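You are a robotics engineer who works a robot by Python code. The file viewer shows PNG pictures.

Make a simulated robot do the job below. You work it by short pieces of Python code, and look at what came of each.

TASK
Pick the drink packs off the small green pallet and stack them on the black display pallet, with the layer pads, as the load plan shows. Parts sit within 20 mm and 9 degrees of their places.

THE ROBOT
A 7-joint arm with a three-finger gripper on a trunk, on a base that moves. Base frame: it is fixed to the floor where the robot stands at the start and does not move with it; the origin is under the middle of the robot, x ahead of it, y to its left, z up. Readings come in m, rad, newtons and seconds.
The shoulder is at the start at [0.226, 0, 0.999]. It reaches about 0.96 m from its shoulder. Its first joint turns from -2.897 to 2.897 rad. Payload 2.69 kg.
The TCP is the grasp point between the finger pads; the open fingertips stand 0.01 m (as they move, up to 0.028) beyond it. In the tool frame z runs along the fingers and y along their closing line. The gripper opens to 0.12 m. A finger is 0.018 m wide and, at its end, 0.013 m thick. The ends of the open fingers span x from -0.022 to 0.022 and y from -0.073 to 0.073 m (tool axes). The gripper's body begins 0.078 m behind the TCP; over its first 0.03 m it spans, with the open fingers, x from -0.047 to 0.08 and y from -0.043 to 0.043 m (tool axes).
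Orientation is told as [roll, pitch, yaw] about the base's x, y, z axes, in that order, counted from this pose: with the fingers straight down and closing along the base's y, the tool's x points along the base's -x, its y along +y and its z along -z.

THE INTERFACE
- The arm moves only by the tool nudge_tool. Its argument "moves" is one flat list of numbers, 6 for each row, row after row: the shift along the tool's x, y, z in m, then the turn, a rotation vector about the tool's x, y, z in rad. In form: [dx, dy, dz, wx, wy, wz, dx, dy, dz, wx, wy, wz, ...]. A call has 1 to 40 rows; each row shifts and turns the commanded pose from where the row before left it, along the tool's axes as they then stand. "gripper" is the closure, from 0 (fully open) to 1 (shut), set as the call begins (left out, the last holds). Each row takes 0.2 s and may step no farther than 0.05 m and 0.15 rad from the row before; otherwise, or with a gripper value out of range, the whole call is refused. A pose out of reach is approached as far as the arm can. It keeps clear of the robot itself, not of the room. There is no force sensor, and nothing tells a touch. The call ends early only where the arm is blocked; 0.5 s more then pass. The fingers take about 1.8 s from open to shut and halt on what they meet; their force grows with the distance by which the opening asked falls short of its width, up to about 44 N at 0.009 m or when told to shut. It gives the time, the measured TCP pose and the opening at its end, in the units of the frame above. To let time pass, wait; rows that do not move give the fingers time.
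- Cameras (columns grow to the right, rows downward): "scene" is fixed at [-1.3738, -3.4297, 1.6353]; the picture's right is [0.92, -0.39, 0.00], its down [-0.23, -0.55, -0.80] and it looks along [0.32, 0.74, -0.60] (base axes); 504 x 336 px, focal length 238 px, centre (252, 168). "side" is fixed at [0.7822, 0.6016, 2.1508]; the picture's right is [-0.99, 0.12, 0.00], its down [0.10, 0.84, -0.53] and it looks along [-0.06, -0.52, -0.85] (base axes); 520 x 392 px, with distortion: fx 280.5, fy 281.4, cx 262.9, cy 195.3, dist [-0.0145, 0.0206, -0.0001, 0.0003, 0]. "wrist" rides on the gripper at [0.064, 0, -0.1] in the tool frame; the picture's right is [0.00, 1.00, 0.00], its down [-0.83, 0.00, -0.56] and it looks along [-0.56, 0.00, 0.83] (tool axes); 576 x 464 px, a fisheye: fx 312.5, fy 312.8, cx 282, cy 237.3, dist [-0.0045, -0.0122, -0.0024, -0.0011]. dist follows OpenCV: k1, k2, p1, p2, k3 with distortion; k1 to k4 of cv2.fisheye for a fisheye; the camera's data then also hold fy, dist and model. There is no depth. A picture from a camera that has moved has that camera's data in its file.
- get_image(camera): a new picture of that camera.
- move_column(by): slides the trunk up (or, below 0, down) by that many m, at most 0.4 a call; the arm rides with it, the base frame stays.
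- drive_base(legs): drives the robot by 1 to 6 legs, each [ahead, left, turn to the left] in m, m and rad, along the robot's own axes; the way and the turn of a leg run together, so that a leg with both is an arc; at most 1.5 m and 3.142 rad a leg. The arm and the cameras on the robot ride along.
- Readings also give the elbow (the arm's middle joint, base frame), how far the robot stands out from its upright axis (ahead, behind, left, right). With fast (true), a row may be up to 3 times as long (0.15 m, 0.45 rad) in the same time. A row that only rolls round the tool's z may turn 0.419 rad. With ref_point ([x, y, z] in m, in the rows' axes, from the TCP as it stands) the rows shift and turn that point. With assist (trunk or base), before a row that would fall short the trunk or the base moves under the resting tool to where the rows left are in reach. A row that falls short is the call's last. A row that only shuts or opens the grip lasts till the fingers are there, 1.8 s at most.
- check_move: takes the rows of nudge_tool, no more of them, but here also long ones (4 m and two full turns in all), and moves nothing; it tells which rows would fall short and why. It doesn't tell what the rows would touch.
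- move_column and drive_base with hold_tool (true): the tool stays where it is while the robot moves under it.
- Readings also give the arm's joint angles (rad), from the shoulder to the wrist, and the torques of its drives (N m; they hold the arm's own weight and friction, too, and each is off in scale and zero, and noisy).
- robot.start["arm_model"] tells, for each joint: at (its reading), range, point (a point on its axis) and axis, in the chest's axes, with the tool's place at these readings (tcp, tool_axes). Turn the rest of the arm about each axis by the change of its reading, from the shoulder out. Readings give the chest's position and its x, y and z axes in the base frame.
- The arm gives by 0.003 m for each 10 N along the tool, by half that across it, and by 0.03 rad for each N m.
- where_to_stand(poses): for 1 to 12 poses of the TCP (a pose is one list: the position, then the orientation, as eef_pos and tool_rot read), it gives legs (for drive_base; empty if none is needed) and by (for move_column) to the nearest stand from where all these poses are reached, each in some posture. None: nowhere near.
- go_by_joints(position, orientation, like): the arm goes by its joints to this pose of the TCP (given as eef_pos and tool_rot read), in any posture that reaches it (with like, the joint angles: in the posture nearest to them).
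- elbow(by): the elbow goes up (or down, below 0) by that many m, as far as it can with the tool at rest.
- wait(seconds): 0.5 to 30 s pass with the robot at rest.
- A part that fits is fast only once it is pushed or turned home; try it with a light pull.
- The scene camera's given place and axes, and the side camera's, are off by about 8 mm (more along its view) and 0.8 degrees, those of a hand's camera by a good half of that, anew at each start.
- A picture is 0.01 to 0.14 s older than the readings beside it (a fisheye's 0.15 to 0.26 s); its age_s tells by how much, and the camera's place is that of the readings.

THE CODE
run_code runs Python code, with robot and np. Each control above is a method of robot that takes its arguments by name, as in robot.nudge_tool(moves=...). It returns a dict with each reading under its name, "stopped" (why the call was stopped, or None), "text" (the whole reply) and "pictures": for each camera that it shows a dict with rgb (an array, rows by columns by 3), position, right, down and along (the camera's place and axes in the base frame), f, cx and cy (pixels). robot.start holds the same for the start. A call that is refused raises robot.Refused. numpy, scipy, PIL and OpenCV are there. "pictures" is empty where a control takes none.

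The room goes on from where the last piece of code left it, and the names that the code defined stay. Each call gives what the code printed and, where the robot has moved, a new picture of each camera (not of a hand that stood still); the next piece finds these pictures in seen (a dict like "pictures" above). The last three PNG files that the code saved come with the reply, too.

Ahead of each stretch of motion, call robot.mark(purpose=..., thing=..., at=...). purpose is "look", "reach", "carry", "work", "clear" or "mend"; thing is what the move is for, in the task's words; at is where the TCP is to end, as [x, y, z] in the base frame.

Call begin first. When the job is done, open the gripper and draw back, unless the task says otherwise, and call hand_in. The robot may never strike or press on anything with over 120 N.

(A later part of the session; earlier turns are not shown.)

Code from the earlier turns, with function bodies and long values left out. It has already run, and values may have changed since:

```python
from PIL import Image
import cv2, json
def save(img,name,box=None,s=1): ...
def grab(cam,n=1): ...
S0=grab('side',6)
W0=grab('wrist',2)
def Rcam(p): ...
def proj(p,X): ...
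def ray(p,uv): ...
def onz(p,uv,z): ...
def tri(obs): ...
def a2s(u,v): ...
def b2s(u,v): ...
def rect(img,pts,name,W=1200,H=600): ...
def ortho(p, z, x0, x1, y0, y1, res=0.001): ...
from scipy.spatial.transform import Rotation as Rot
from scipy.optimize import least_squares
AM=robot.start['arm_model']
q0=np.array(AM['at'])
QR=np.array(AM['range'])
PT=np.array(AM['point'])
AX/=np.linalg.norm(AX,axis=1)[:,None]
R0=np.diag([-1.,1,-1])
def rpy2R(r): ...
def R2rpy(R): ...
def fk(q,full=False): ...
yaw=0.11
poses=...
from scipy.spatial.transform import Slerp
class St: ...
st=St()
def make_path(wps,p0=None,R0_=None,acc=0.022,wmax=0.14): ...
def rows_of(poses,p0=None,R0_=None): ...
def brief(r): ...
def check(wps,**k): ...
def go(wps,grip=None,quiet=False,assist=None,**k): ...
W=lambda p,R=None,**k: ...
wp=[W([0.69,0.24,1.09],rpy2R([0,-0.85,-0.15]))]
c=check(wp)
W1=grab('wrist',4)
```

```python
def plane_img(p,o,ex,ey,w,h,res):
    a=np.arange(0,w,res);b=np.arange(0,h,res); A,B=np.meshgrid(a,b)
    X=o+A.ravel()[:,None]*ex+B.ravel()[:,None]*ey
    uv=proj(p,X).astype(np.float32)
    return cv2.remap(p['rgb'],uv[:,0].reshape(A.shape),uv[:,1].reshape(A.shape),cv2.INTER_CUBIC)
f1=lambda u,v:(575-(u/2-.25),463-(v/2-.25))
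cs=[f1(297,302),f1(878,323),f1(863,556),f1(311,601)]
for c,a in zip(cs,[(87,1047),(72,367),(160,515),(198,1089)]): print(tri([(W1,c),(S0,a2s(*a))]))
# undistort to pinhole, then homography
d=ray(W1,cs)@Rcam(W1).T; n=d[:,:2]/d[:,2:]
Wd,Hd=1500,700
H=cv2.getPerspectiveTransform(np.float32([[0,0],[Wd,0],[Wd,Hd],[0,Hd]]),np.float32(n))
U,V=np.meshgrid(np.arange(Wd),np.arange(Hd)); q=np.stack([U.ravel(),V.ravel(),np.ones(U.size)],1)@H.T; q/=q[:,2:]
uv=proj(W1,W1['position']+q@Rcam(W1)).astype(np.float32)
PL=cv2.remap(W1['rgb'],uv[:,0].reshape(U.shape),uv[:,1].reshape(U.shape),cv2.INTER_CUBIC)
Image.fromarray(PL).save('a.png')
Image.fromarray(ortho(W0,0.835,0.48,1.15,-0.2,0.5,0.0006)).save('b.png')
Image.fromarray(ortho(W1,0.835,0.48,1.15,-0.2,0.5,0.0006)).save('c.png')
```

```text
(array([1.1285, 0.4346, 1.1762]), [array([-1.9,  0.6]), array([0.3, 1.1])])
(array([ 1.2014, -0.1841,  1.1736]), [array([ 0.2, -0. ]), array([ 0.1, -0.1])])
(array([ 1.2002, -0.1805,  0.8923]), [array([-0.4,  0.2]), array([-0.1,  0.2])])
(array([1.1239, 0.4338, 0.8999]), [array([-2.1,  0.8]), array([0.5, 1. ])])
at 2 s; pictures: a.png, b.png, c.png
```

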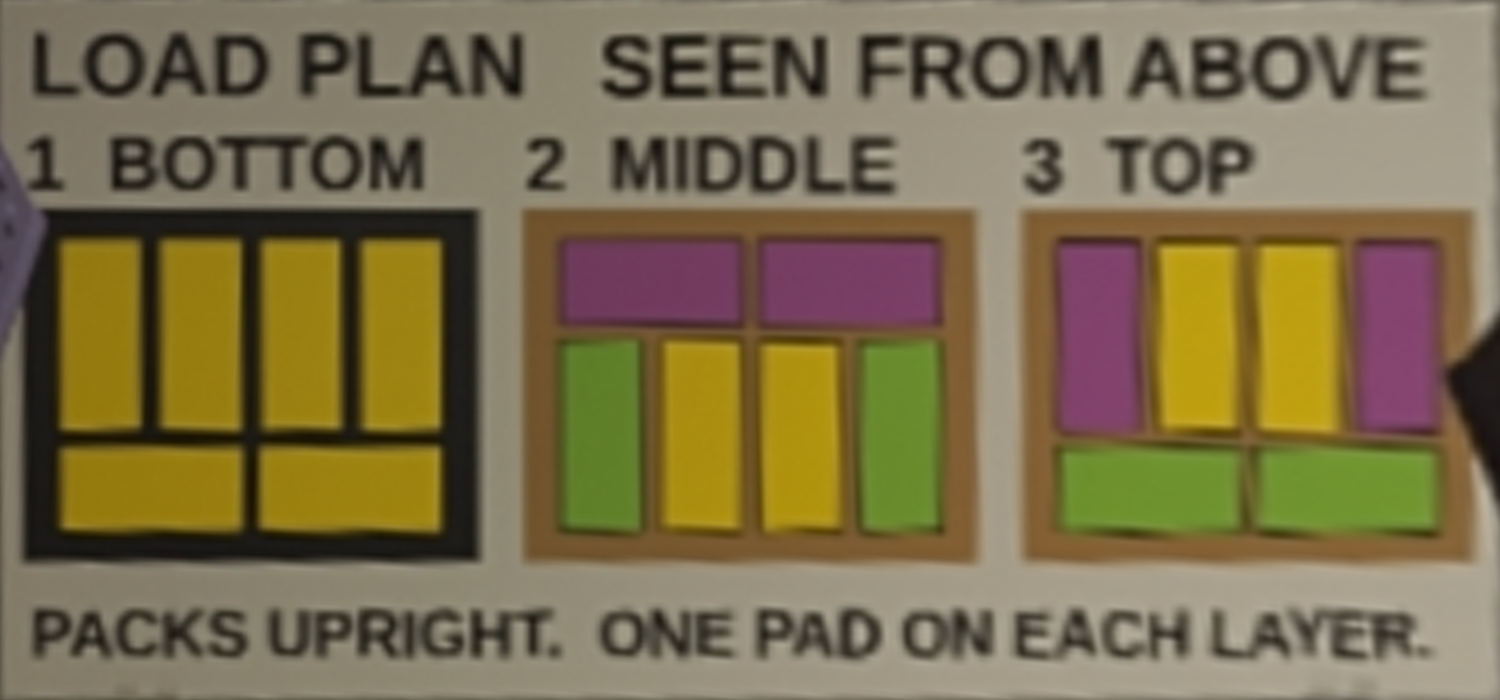

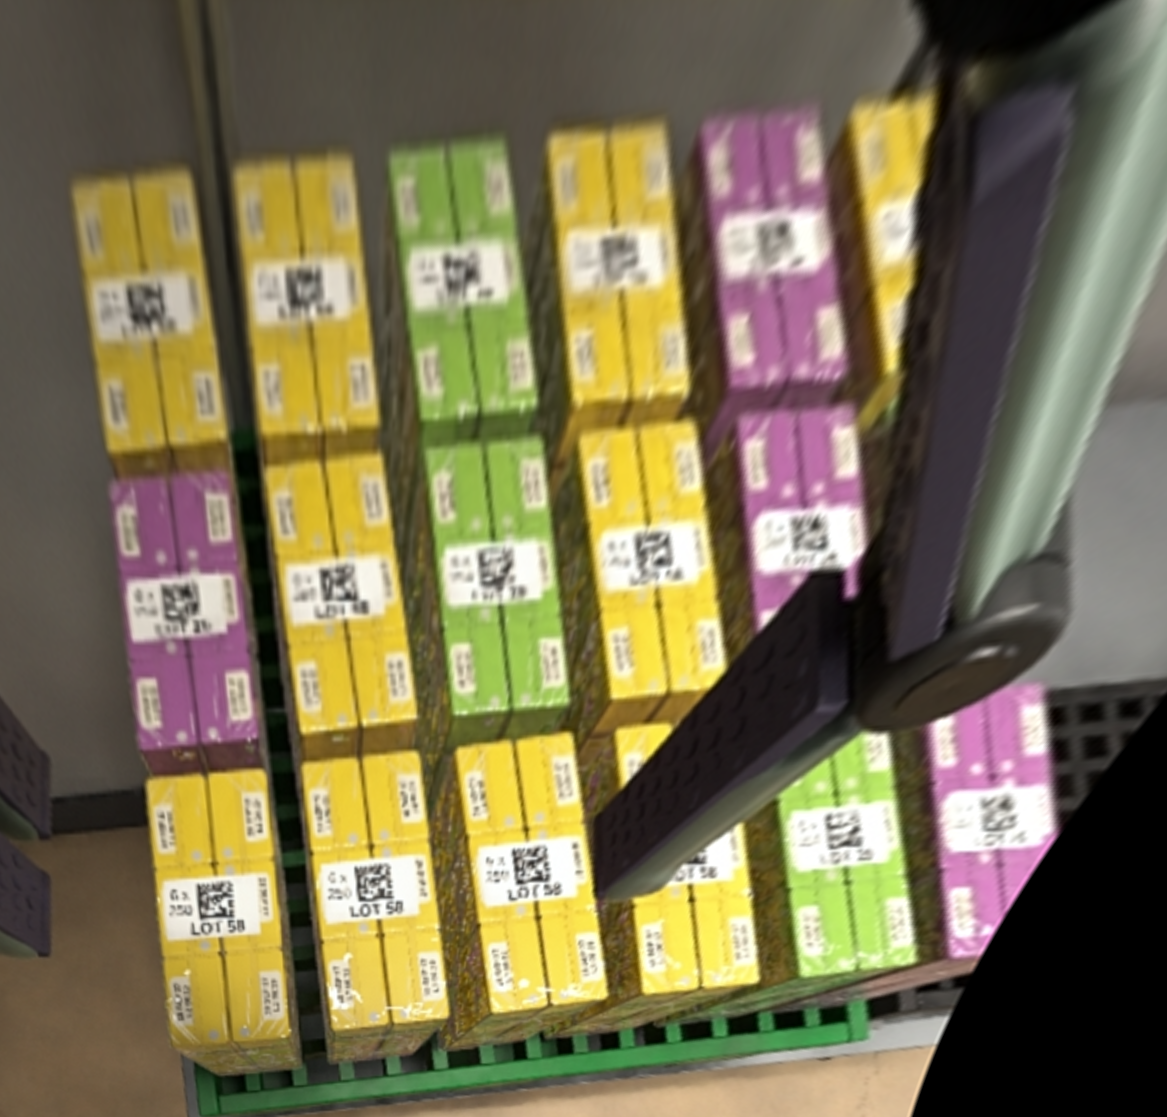

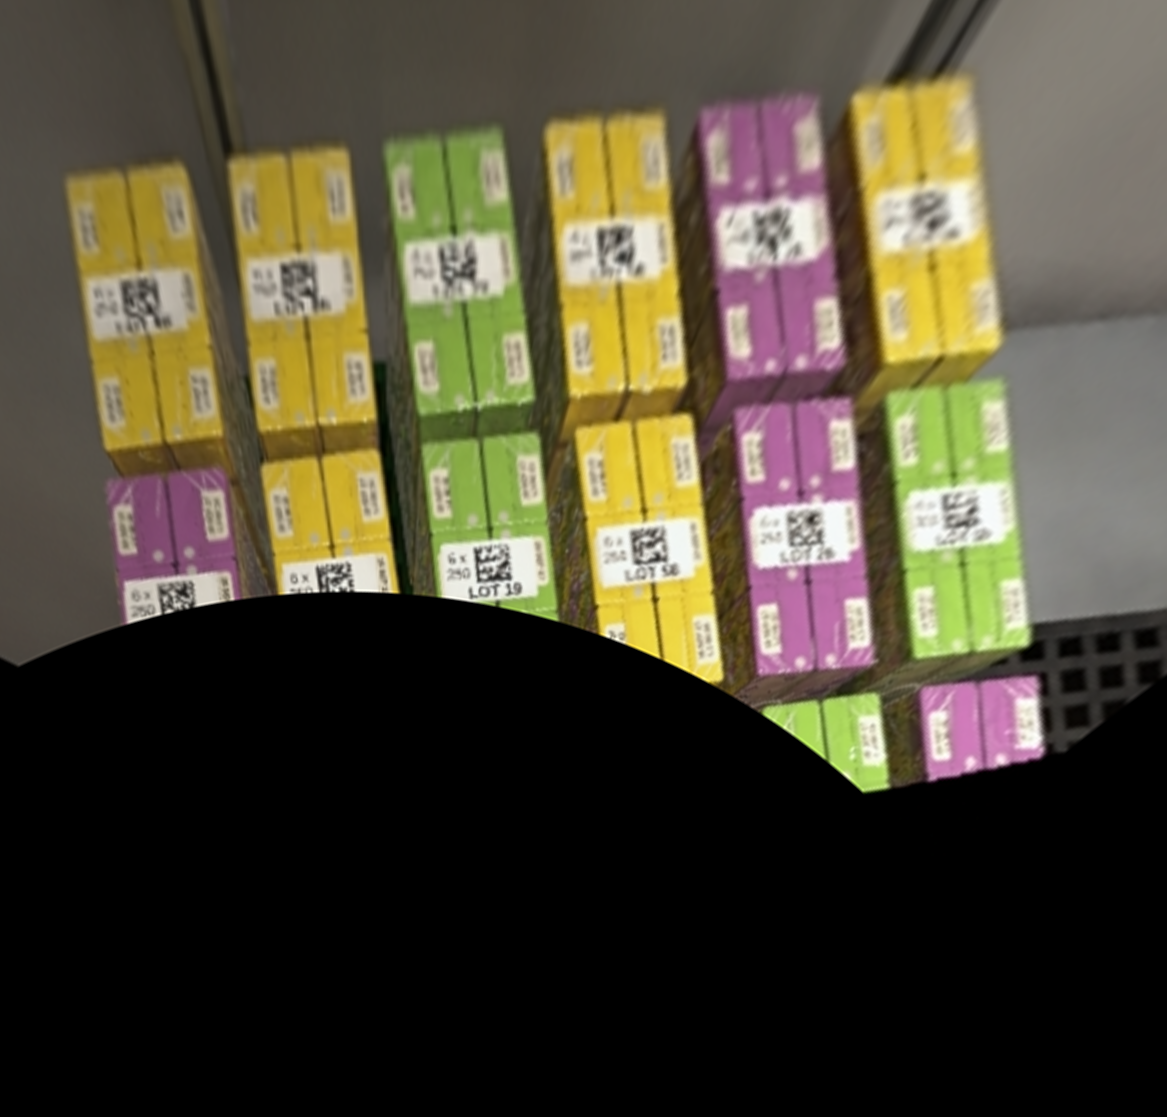

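```python
def ik(p,R,qi,w=1e-3,margin=0.03):
    def f(q):
        a,B=fk(q); return np.r_[a-p,0.3*Rot.from_matrix(B@R.T).as_rotvec(),w*(q-qi)]
    lo,hi=QR[:,0]+margin,QR[:,1]-margin
    s=least_squares(f,np.clip(qi,lo+1e-4,hi-1e-4),bounds=(lo,hi),max_nfev=60); return s.x,np.linalg.norm(s.fun[:6])
# analytic: all swivel solutions
def Rz(a): c,s=np.cos(a),np.sin(a); return np.array([[c,-s,0],[s,c,0],[0,0,1]])
def Ry(a): c,s=np.cos(a),np.sin(a); return np.array([[c,0,s],[0,1,0],[-s,0,c]])
SH=np.array([0.1,0,0]); U0=np.array([0.0352,0,-0.36]); F0=np.array([-0.0352,0,-0.36]); LT=0.2354
def wrap(a): return (a+np.pi)%(2*np.pi)-np.pi
q4s=np.linspace(0.2,QR[3,1],400); d4=np.array([np.linalg.norm(U0+Ry(-a)@F0) for a in q4s])
def ikall(p,R,n=72):
    w=p-R[:,2]*LT-SH; d=np.linalg.norm(w)
    if d>d4.max() or d<d4[-1]: return []
    q4=np.interp(-d,-d4,q4s); v=U0+Ry(-q4)@F0
    base=Rot.align_vectors([w/d],[v/d])[0].as_matrix(); out=[]
    for ph in np.linspace(0,2*np.pi,n,endpoint=False):
        R3=Rot.from_rotvec(w/d*ph).as_matrix()@base
        a=Rot.from_matrix(R3).as_euler('ZYZ')
        Rw=(R3@Ry(-q4)).T@R@R0.T; b=Rot.from_matrix(Rw).as_euler('ZYZ')
        for aa in (a,np.array([a[0]+np.pi,-a[1],a[2]+np.pi])):
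            for bb in (b,np.array([b[0]+np.pi,-b[1],b[2]+np.pi])):
                q=wrap(np.r_[-aa,q4,-bb])
                if np.all(q>QR[:,0]) and np.all(q<QR[:,1]): out.append((q,SH+R3@U0))
    return out
print(d4.max(),d4[-1])
s=ikall(np.array(AM['tcp']),np.array(AM['tool_axes']).T); print(len(s)); print(min(s,key=lambda t:np.linalg.norm(t[0]-q0)))
import warnings; warnings.filterwarnings('ignore')
print('tcp dz vs r')
for dz in np.arange(0.16,-0.31,-0.04):
    print('%.2f'%dz,' '.join('%3d'%len([1 for q,e in ikall(SH+np.array([r,0,dz]),R0,36) if q[1]>0 and q[5]<0]) for r in np.arange(0.12,0.74,0.04)))
print('    ',' '.join('%3d'%(r*100) for r in np.arange(0.12,0.74,0.04)))
```

```text
0.7234312715321152 0.27199329837674296
21
(array([-1.7803,  1.9376,  1.1689,  1.8105, -2.0398, -1.8422, -0.1716]), array([0.0628, 0.3306, 0.1419]))
tcp dz vs r
0.16   2   2   2   2   0   0   0   0   0   0   0   0   0   0   0   0
0.12   8   6   4   2   2   2   2   2   2   2   2   2   2   0   0   0
0.08  10   6   6   6   4   4   4   4   4   4   4   4   6   6   0   0
0.04  12  10   8   8   6   6   4   4   4   4   6   6   6   8   0   0
-0.00   0  10   8   8   8   8   8   8   8   8   8   8  10  10  18   0
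-0.04   0   0  10   8   8   8   8   8   8   8   8  10  10  14  20   0
-0.08   0   0   0   8   8   8   8   8   8   8  10  12  12  14  20   0
-0.12   0   0   0   0   8   8   8  12  12  12  12  12  14  18  22   0
-0.16   0   0   0   0  12  12  12  12  12  12  12  14  16  18  24   0
-0.20   0   0   0   0  12  12  12  12  12  12  14  16  18  22  26  29
-0.24   0   0   0   0  12  12  12  12  16  16  16  18  22  24  28  29
-0.28   0   0   0   0  14  16  16  16  16  16  18  22  22  26  29  29
      12  16  20  24  28  32  36  40  44  48  52  56  60  64  68  72
at 2 s; pictures: none, as the robot has not moved
```

```python
def sync(r):
    st.p=np.array(r['eef_pos']); st.R=rpy2R(r['tool_rot']); st.last=r
def drive(legs,**k):
    c0=np.array(st.last['chest position']); A0=np.array(st.last['chest axes']).T
    r=robot.drive_base(legs=legs,**k)
    c1=np.array(r['chest position']); A1=np.array(r['chest axes']).T
    if not k.get('hold_tool'):
        D=A1@A0.T; st.p=c1+D@(st.p-c0); st.R=Rot.from_matrix(D@st.R).as_matrix()
    st.last=r; brief(r); print('   base',r['robot x, y, heading'],r['chest axes'][0]); return r
robot.mark(purpose='reach',thing='yellow drink pack',at=[0.965,0.411,0.80])
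r=drive([[0.224,-0.01,0.0]])
print(r['text'])
W2=grab('wrist',3)
TH=0.125
wp=[W([0.962,0.409,0.91],rpy2R([0,0,0.135]))]
print(check(wp)['text'])
```

```text
t 4.0 tcp [0.9116 0.2299 1.0898] err mm [-0.3 -0.2 -1.3] rot [0.003, -0.854, -0.155] roterr [ 0.001 -0.005 -0.003] gap 0.1198 stop None
   q [-1.693, 1.705, 0.983, 1.946, -1.758, -1.218, -0.222] elbow [0.4324, 0.3431, 1.0669] chest [0.3475, -0.0096, 1.0007] tau [2.28, 20.74, -8.64, -2.78, 0.57, 1.98, 0.03]
   base [0.2209, -0.0099, 0.001] [1.0, 0.0, -0.0003]
t: 4.0
eef_pos: [0.9116, 0.2299, 1.0898]
tool_rot: [0.003, -0.854, -0.155]
finger_gap: 0.1198
joint angles: [-1.693, 1.705, 0.983, 1.946, -1.758, -1.218, -0.222]
joint torques: [2.28, 20.74, -8.64, -2.78, 0.57, 1.98, 0.03]
elbow: [0.4324, 0.3431, 1.0669]
trunk travel left (down, up): [-0.577, 0.036]
robot x, y, heading: [0.2209, -0.0099, 0.001]
stands out: [0.723, 0.306, 0.422, 0.306]
chest position: [0.3475, -0.0096, 1.0007]
chest axes: [[1.0, 0.0, -0.0003], [0.0, 1.0, -0.0001], [0.0003, 0.0001, 1.0]]
every row is in reach
at 4 s; pictures: scene, wrist, side
```

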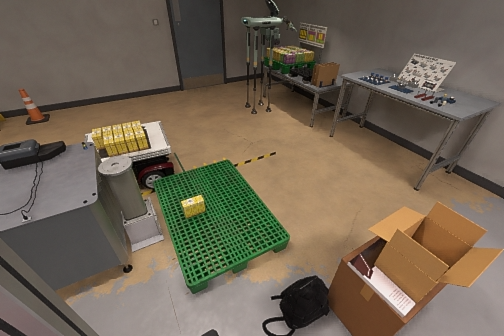

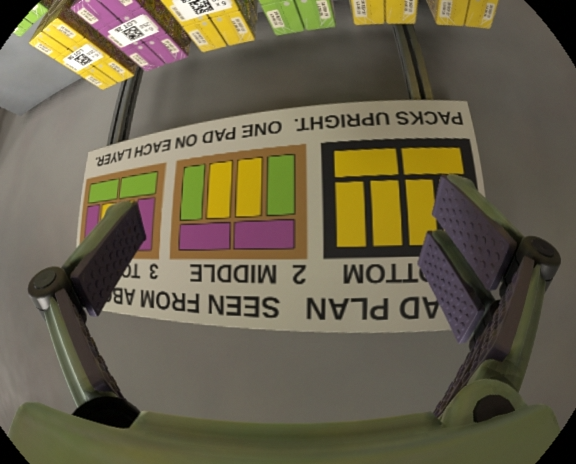

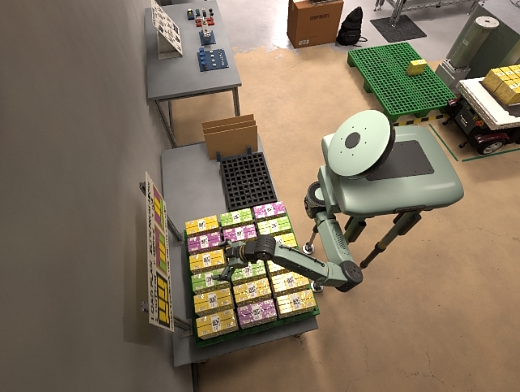

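```python
r=go(wp,grip=0.31)
W3=grab('wrist',3)
save(W3['rgb'],'a.png',None,2)
Image.fromarray(ortho(W3,0.835,0.75,1.15,0.15,0.55,0.0004)).save('b.png')
```

```text
t 6.3 tcp [0.9618 0.4105 0.9105] err mm [-0.2  1.5  0.5] rot [-0.001, -0.005, 0.129] roterr [-0.    -0.005 -0.006] gap 0.0825 stop None
   q [-1.148, 1.787, 1.518, 0.902, -1.71, -1.74, 0.098] elbow [0.6263, 0.2957, 1.0801] chest [0.3482, -0.0097, 0.9987] tau [2.77, 33.74, -6.36, -1.58, 0.17, 0.2, 0.0]
at 6 s; pictures: scene, wrist, side, a.png, b.png
```

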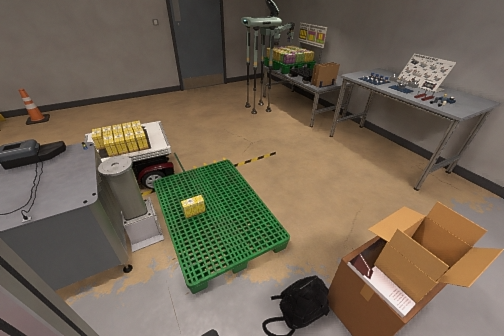

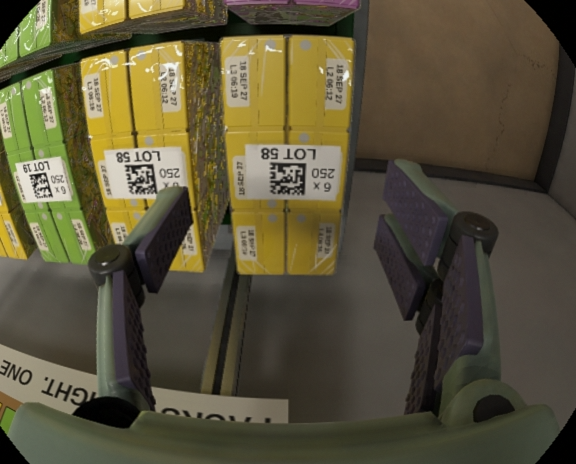

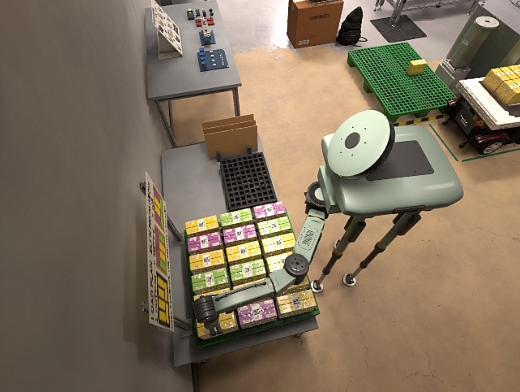

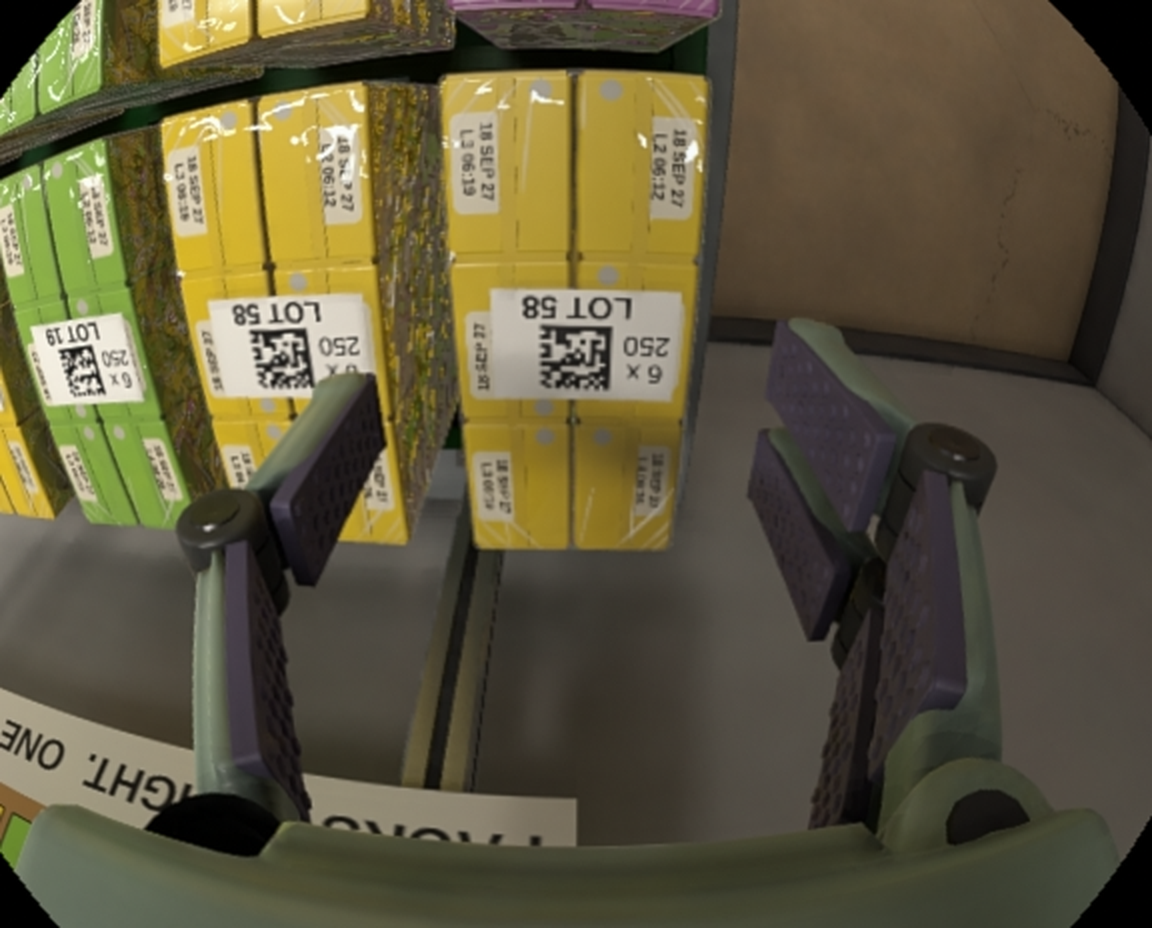

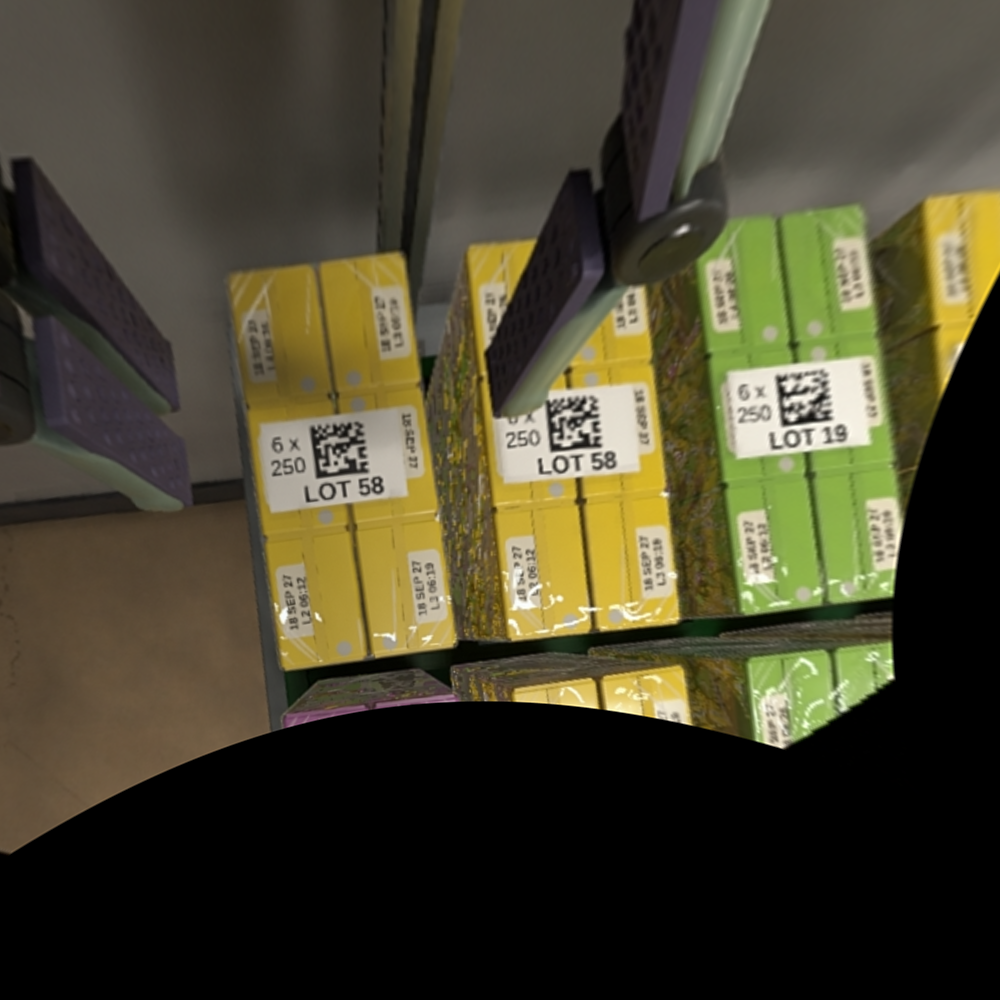

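```python
from scipy import ndimage as ndi
def patch(p,c,yaw,hx,hy,res,img=None):
    ex=np.array([np.cos(yaw),np.sin(yaw),0]);ey=np.array([-np.sin(yaw),np.cos(yaw),0])
    nx=int(round(hx/res));ny=int(round(hy/res))
    a=np.arange(nx,-nx-1,-1)*res;b=np.arange(ny,-ny-1,-1)*res;A,B=np.meshgrid(a,b,indexing='ij')
    X=np.asarray(c)+A.ravel()[:,None]*ex+B.ravel()[:,None]*ey
    uv=proj(p,X).astype(np.float32)
    im=p['rgb'] if img is None else img
    h,w=im.shape[:2]
    ok=(uv[:,0]>0)&(uv[:,0]<w-1)&(uv[:,1]>0)&(uv[:,1]<h-1)
    return cv2.remap(im,uv[:,0].reshape(A.shape),uv[:,1].reshape(A.shape),cv2.INTER_CUBIC),ok.mean()
def subpix(M):
    i,j=np.unravel_index(M.argmax(),M.shape)
    if i in (0,M.shape[0]-1) or j in (0,M.shape[1]-1): return None
    di=0.5*(M[i-1,j]-M[i+1,j])/(M[i-1,j]-2*M[i,j]+M[i+1,j]); dj=0.5*(M[i,j-1]-M[i,j+1])/(M[i,j-1]-2*M[i,j]+M[i,j+1])
    return i+di,j+dj,M[i,j]
def mres(p,X):
    u=proj(p,[X,X+[0.001,0,0],X+[0,0.001,0]]); s=np.linalg.svd(np.array([u[1]-u[0],u[2]-u[0]]))[1]; return 0.001/np.sqrt(s[0]*s[1])
pix={(0,0):(218,910),(0,1):(374,888),(0,2):(531,869),(0,3):(688,852),(0,4):(845,838),(0,5):(1000,820),
(1,0):(184,609),(1,1):(341,592),(1,2):(498,575),(1,3):(654,558),(1,4):(810,540),(1,5):(962,522),
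(2,0):(148,308),(2,1):(306,294),(2,2):(464,280),(2,3):(620,264),(2,4):(775,248),(2,5):(928,228)}
PK={k:np.array([1.15-v[1]*0.0006,0.5-v[0]*0.0006,0.835]) for k,v in pix.items()}
COL={(i,j):c for i,row in enumerate(['YYYYGP','PYGYPG','YYGYPY']) for j,c in enumerate(row)}
views={'W0':W0,'W1':W1,'W2':W2,'W3':W3,'S':S0}
def match_pts(views,pts,h=0.017,srch=0.012,res=0.0007,thr=0.8):
    obs=[]
    for n,X in enumerate(pts):
        c=[]
        for vn,p in views.items():
            im,ok=patch(p,X,0.11,h+srch,h+srch,res)
            _,ok=patch(p,X,0.11,h,h,res*4)
            if ok>0.999 and (im[17:-17,17:-17].max(2)<60).mean()<0.25 : c.append((mres(p,X),vn,im))
        if len(c)<2: continue
        c.sort(key=lambda t:t[0]); k=int(round(srch/res)); best=[]
        for ri in range(len(c)-1):
            ref=c[ri]; o=[(ref[1],proj(views[ref[1]],X)[0],1.0)]
            for m,vn,im in c[ri+1:]:
                sg=0.55*np.sqrt(max(m*m-ref[0]**2,1e-8))/res
                T=cv2.GaussianBlur(ref[2],(0,0),sg)[k:-k,k:-k]
                s=subpix(cv2.matchTemplate(im,T,cv2.TM_CCOEFF_NORMED))
                if s and s[2]>thr:
                    d=Rz(0.11)@np.array([-(s[0]-k)*res,-(s[1]-k)*res,0]); o.append((vn,proj(views[vn],X+d)[0],s[2]))
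            if len(o)>len(best): best=o
        if len(best)>1: obs.append((X,best))
    return obs
pts=[PK[k]+Rz(0.11)@np.array([a,b,0]) for k in PK for a,b in [(0,0),(0.052,0.016),(0.052,-0.016),(-0.052,0.016),(-0.052,-0.016)]]
obs=match_pts(views,pts); print(len(obs),{v:sum(any(o[0]==v for o in b) for X,b in obs) for v in views})
def adj(p,d):
    # d: rotvec (cam axes), shift (cam axes)
    Rc=Rcam(p); R=(Rc.T@Rot.from_rotvec(d[:3]).as_matrix()).T
    o=dict(p); o['right'],o['down'],o['along']=R; o['position']=p['position']+Rc.T@d[3:]; return o
def BA(views,obs,zfix=None):
    names=list(views); nv=len(names); n=len(obs)
    idx={v:[(i,o[1]) for i,(X,b) in enumerate(obs) for o in b if o[0]==v] for v in names}
    def cams(x):
        return {v:(adj(views[v],x[6+6*i:12+6*i]) if v[0]=='S' else adj(adj(views[v],x[:6]),x[6+6*i:12+6*i])) for i,v in enumerate(names)}
    def f(x,split=False):
        C=cams(x); z=x[6+6*nv]; XY=x[7+6*nv:].reshape(-1,2); X=np.c_[XY,np.full(n,z)]; r=[]
        for v in names:
            if idx[v]: r.append(((proj(C[v],X[[i for i,_ in idx[v]]])-np.array([u for _,u in idx[v]]))/0.3).ravel())
        if split: return r
        r.append(x[:6]/np.r_[[0.006]*3,[0.003]*3])
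        for i,v in enumerate(names): r.append(x[6+6*i:12+6*i]/(np.r_[[0.012]*3,0.006,0.006,0.012] if v[0]=='S' else np.r_[[0.0015]*3,[0.0005]*3]))
        return np.concatenate(r)
    x0=np.r_[np.zeros(6+6*nv),0.835,np.array([X[:2] for X,b in obs]).ravel()]
    s=least_squares(f,x0,loss='soft_l1',x_scale=0.001)
    cov=np.linalg.inv(s.jac.T@s.jac); sd=np.sqrt(np.diag(cov))
    print('mount',s.x[:6],'sd',sd[:6]); print('z',s.x[6+6*nv],sd[6+6*nv])
    for i,v in enumerate(names): print(v,s.x[6+6*i:12+6*i])
    print([round(float(np.median(np.abs(r))*0.3),2) for r in f(s.x,True)])
    return s.x,cams(s.x)
xb,CB=BA(views,obs)
```

```text
46 {'W0': 41, 'W1': 44, 'W2': 12, 'W3': 11, 'S': 9}
mount [ 0.0023 -0.0031 -0.0061 -0.0007  0.0001  0.0028] sd [0.0025 0.0019 0.0019 0.003  0.001  0.0011]
z 0.8280569962300596 0.0014067741749353812
W0 [-0.0009 -0.0002 -0.0002  0.0003 -0.0004  0.0002]
W1 [ 0.0058  0.0017 -0.0019 -0.0003 -0.0001  0.    ]
W2 [-0.0005  0.      0.0025  0.0003  0.0002 -0.    ]
W3 [-0.0001 -0.0018 -0.0002 -0.0004  0.0003 -0.0002]
S [-0.0069 -0.0002  0.0058 -0.0001  0.0022  0.0044]
[0.08, 0.07, 0.06, 0.07, 0.11]
at 6 s; pictures: none, as the robot has not moved
```

```python
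MOUNT=xb[:6].copy()
def toolcam(p,r):
    Rt=rpy2R(r['tool_rot']); e=np.array(r['eef_pos']); o=dict(p)
    o['position']=Rt.T@(p['position']-e); o['right'],o['down'],o['along']=Rcam(p)@Rt; return o
TC=toolcam(W3,st.last); print(TC['position'],Rcam(TC))
save(W3['rgb'],'a.png',(130,140,470,340),4)
for nm,cam in (('raw',TC),('adj',adj(TC,MOUNT))):
  for uv,y in [((375,375),-1),((385,440),-1),((778,322),1),((768,392),1),((758,432),1),((749,497),1),((298,512),-1),((315,583),-1),((893,437),1),((866,528),1)]:
    d=ray(cam,(uv[0]/2-.25,uv[1]/2-.25))[0]; t=(y*0.04125-cam['position'][1])/d[1]; print(nm,uv,cam['position']+t*d)
im,_=patch(adj(W3,MOUNT),[0.966,0.413,0.828],0.135,0.11,0.06,0.0002)
Image.fromarray(im).save('b.png')
```

```text
[ 0.0652 -0.0007 -0.0984] [[ 0.0072  0.9999  0.0007]
 [-0.8314  0.0063 -0.5558]
 [-0.5558  0.0035  0.8313]]
raw (375, 375) [ 0.011  -0.0413  0.0209]
raw (385, 440) [-0.0053 -0.0413  0.021 ]
raw (778, 322) [0.0266 0.0413 0.0137]
raw (768, 392) [0.0115 0.0413 0.013 ]
raw (758, 432) [0.0011 0.0413 0.0146]
raw (749, 497) [-0.0143  0.0413  0.0122]
raw (298, 512) [ 0.0104 -0.0413 -0.027 ]
raw (315, 583) [-0.0031 -0.0413 -0.0286]
raw (893, 437) [ 0.0297  0.0413 -0.0361]
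raw (866, 528) [ 0.0154  0.0413 -0.0366]
adj (375, 375) [ 0.0111 -0.0413  0.0195]
adj (385, 440) [-0.0048 -0.0413  0.0198]
adj (778, 322) [0.0241 0.0412 0.0197]
adj (768, 392) [0.0087 0.0412 0.0188]
adj (758, 432) [-0.002   0.0412  0.0205]
adj (749, 497) [-0.0177  0.0412  0.0178]
adj (298, 512) [ 0.01   -0.0413 -0.0265]
adj (315, 583) [-0.0032 -0.0413 -0.0279]
adj (893, 437) [ 0.0275  0.0412 -0.0321]
adj (866, 528) [ 0.013   0.0412 -0.0326]
at 6 s; pictures: a.png, b.png
```

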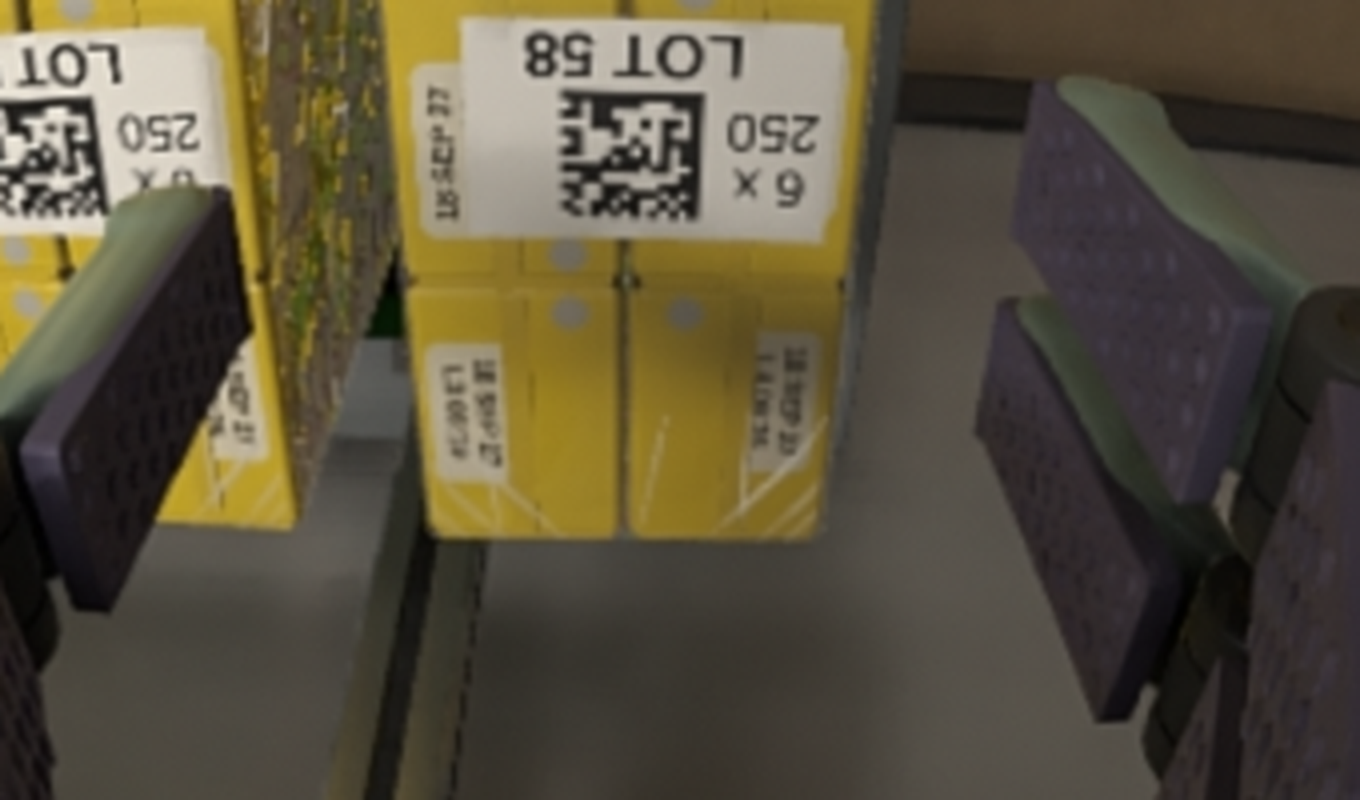

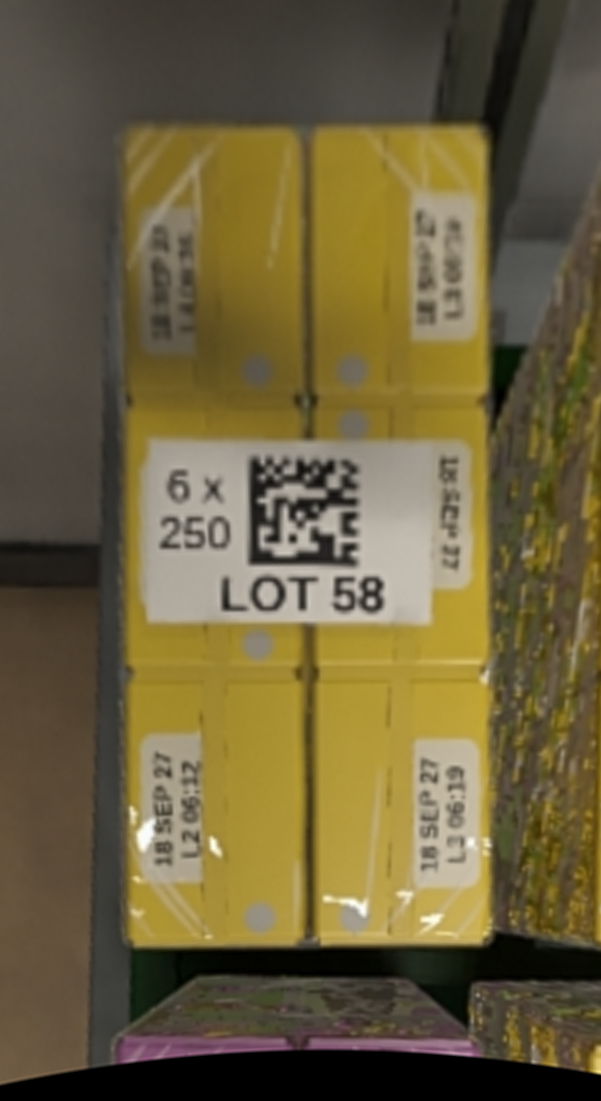

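```python
ZT=0.828
def wcam(n=2): return adj(grab('wrist',n),MOUNT)
def fitpack(p,c,yaw,it=3,show=None,sides=(1,-1)):
    c=np.array(c,float); res=0.0004
    for k in range(it):
        im,_=patch(p,c,yaw,0.10,0.05,res); g=im.astype(float).max(2); n0,m0=(g.shape[0]-1)//2,(g.shape[1]-1)//2
        gs=ndi.gaussian_filter(g,(5,1.5)); bg=ndi.gaussian_filter(g,(5,8)); D=(bg-gs)/(bg+10)
        xs=(n0-np.arange(g.shape[0]))*res; rows=np.where((np.abs(xs)>0.024)&(np.abs(xs)<0.074)&(bg[:,m0]>50))[0]
        rg=0.012 if k==0 else 0.003
        best=None; ys=np.arange(-rg,rg+1e-9,0.0001)
        for a in np.arange(-0.08,0.0801,0.002) if k==0 else np.arange(-0.02,0.0201,0.001):
            cols=m0-(ys[:,None]+a*xs[rows][None,:])/res
            sc=ndi.map_coordinates(D,[np.broadcast_to(rows,cols.shape),cols],order=1).clip(-.1,.3).mean(1); j=sc.argmax()
            if best is None or sc[j]>best[0]: best=(sc[j],ys[j],a)
        wht=im.astype(float).min(2)/(g+5); jj=int(round(m0-best[1]/res))
        prof=np.median(np.c_[wht[:,jj-55:jj-35],wht[:,jj+42:jj+58]],axis=1); prof=ndi.gaussian_filter1d(prof,1.5); dv=np.gradient(prof)
        o=np.arange(-0.014,0.014,0.0002); sc=np.interp(n0-(o+0.0182)/res,np.arange(len(dv)),dv)-np.interp(n0-(o-0.0182)/res,np.arange(len(dv)),dv)
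        dx=o[sc.argmax()]-0.001*LABS
        c=c+Rz(yaw)@np.array([dx,best[1],0]); yaw+=best[2]
    if show is not None:
        im,_=patch(p,c,yaw,0.10,0.06,res); im=im.copy(); n0,m0=(im.shape[0]-1)//2,(im.shape[1]-1)//2
        cv2.rectangle(im,(m0-92,n0-205),(m0+92,n0+205),(255,0,0),1); show.append(im)
    return c,yaw,round(best[0],3)
LABS=1
sh=[]
print(fitpack(adj(W3,MOUNT),[0.966,0.413,ZT],0.135,show=sh))
PY={}
for k in PK:
    cam=CB['W1'] if (k[0]==2 or k in [(1,4),(1,5)]) else CB['W0']
    X=PK[k]; X=onz(cam,proj(W0,X),ZT)[0] if cam is CB['W0'] else onz(CB['W0'],proj(W0,X),ZT)[0]
    c,y,s=fitpack(cam,X,0.115,show=sh); PY[k]=(c,y); print(k,COL[k],c,round(y,3),s)
sh=sh+[sh[0]*0]*2
Image.fromarray(np.vstack([np.hstack(sh[i:i+7]) for i in (0,7,14)])).resize((1470,1050)).save('a.png')
Image.fromarray(np.hstack([ortho(CB[v],0.67,0.55,1.0,-0.72,-0.2,0.001) for v in ('S','W0','W1')])).save('b.png')
```

```text
(array([0.969 , 0.4116, 0.828 ]), np.float64(0.13900000000000012), np.float64(0.264))
(0, 0) Y [0.6082 0.3684 0.828 ] 0.097 0.209
(0, 1) Y [0.6195 0.2728 0.828 ] 0.119 0.251
(0, 2) Y [0.6308 0.1775 0.828 ] 0.141 0.269
(0, 3) Y [0.6414 0.0823 0.828 ] 0.115 0.23
(0, 4) G [ 0.6533 -0.013   0.828 ] 0.129 0.132
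(0, 5) P [ 0.6649 -0.1081  0.828 ] 0.1 0.079
(1, 0) P [0.7902 0.39   0.828 ] 0.121 0.153
(1, 1) Y [0.8012 0.2944 0.828 ] 0.141 0.2
(1, 2) G [0.8121 0.1992 0.828 ] 0.111 0.232
(1, 3) Y [0.823  0.1042 0.828 ] 0.131 0.162
(1, 4) P [0.8342 0.009  0.828 ] 0.097 0.152
(1, 5) G [ 0.8452 -0.086   0.828 ] 0.115 0.109
(2, 0) Y [0.9711 0.4113 0.828 ] 0.137 0.141
(2, 1) Y [0.9825 0.3159 0.828 ] 0.107 0.142
(2, 2) G [0.9931 0.2208 0.828 ] 0.129 0.208
(2, 3) Y [1.0046 0.1257 0.828 ] 0.095 0.171
(2, 4) P [1.0154 0.0303 0.828 ] 0.115 0.091
(2, 5) Y [ 1.0271 -0.0646  0.828 ] 0.137 0.062
at 6 s; pictures: a.png, b.png
```

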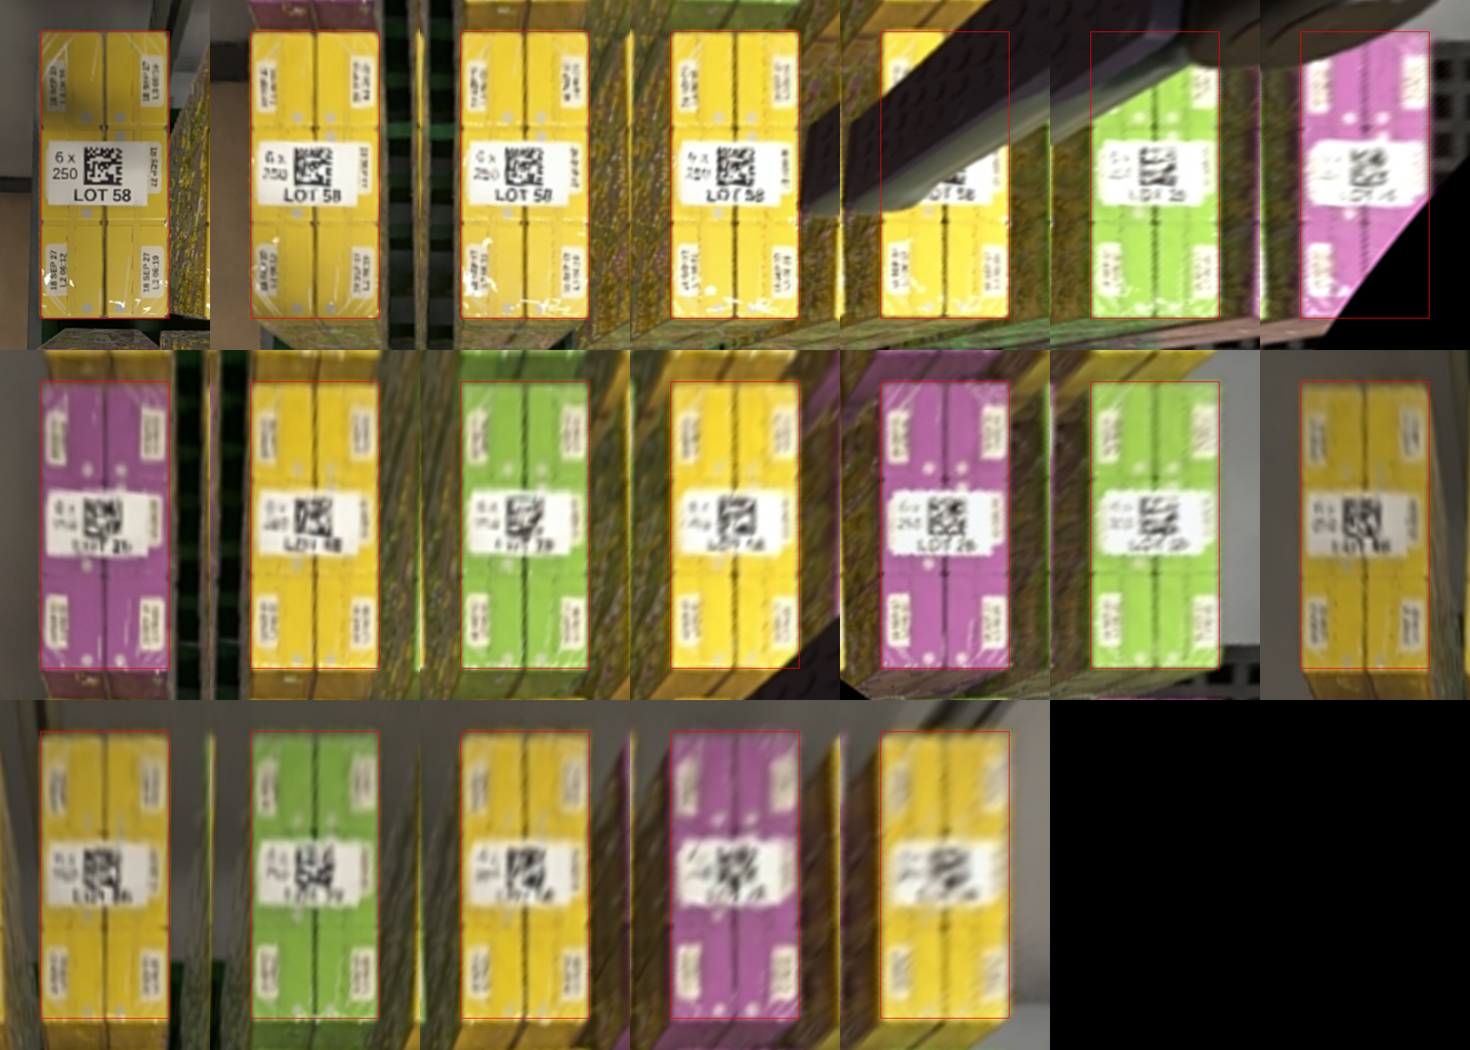

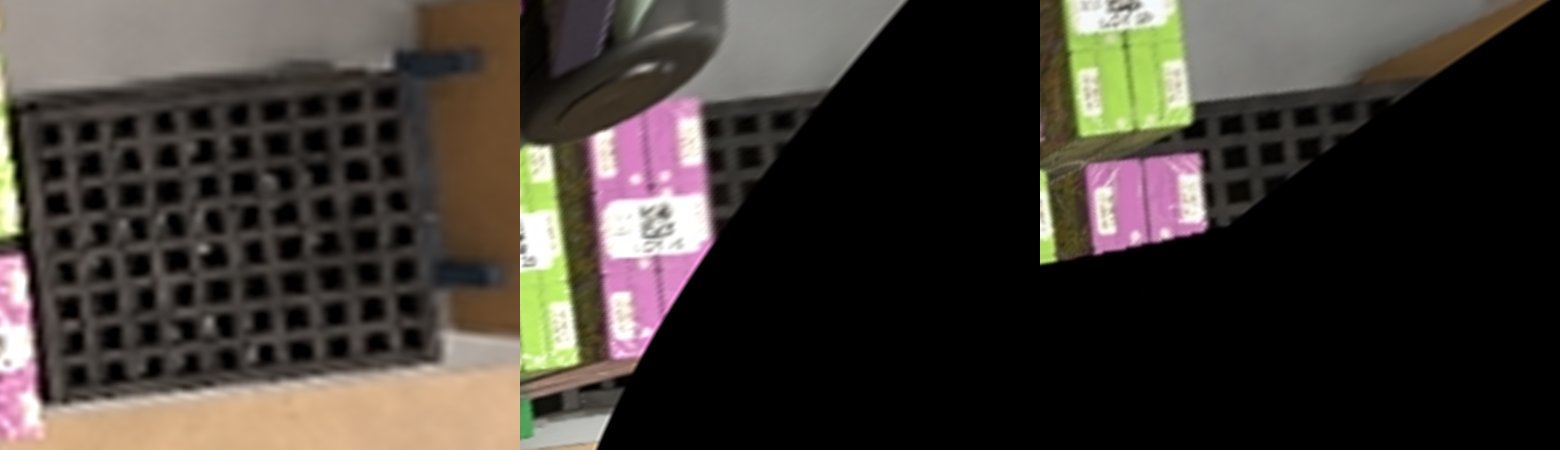

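```python
for k in [(0,0),(0,1),(0,2)]:
    c,y=PY[k]; ex=Rz(y)[:,0]; ey=Rz(y)[:,1]
    im=plane_img(CB['W0'],c-0.082*ex+0.05*ey+[0,0,0.02],-ey,np.array([0,0,-1.]),0.1,0.2,0.0004)
    sh.append(im)
Image.fromarray(np.hstack(sh[-3:])).save('a.png')
c,y,s=fitpack(adj(W3,MOUNT),[0.966,0.413,ZT],0.135)
DEP=0.015; XOFF=0.002
def bias():  # measured minus commanded at rest
    r=st.last; return np.array(r['eef_pos'])-st.p, Rot.from_matrix(rpy2R(r['tool_rot'])@st.R.T).as_rotvec()
bp,br=bias()
tgt=c+[0,0,-DEP]+Rz(y)@[XOFF,0,0]-np.r_[bp[:2]*0.7,0]; Rg=rpy2R([0,0,y-br[2]*0.7])
robot.mark(purpose='reach',thing='yellow drink pack',at=list(map(float,tgt)))
r=go([W(tgt+[0,0,0.06],Rg,r=0.015),W(tgt,Rg,v=0.025)])
W4=grab('wrist',2); save(W4['rgb'],'b.png',None,2)
```

```text
t 7.8 tcp [0.973  0.4108 0.8121] err mm [ 1.9 -0.  -0.9] rot [-0.001, -0.006, 0.139] roterr [-0.    -0.006 -0.004] gap 0.0825 stop None
   q [-1.15, 1.665, 1.597, 0.944, -1.663, -1.599, 0.066] elbow [0.6257, 0.3029, 1.0316] chest [0.3483, -0.0097, 0.9989] tau [1.48, 35.47, -7.4, -1.34, 0.18, 0.1, -0.04]
at 8 s; pictures: scene, wrist, side, a.png, b.png
```

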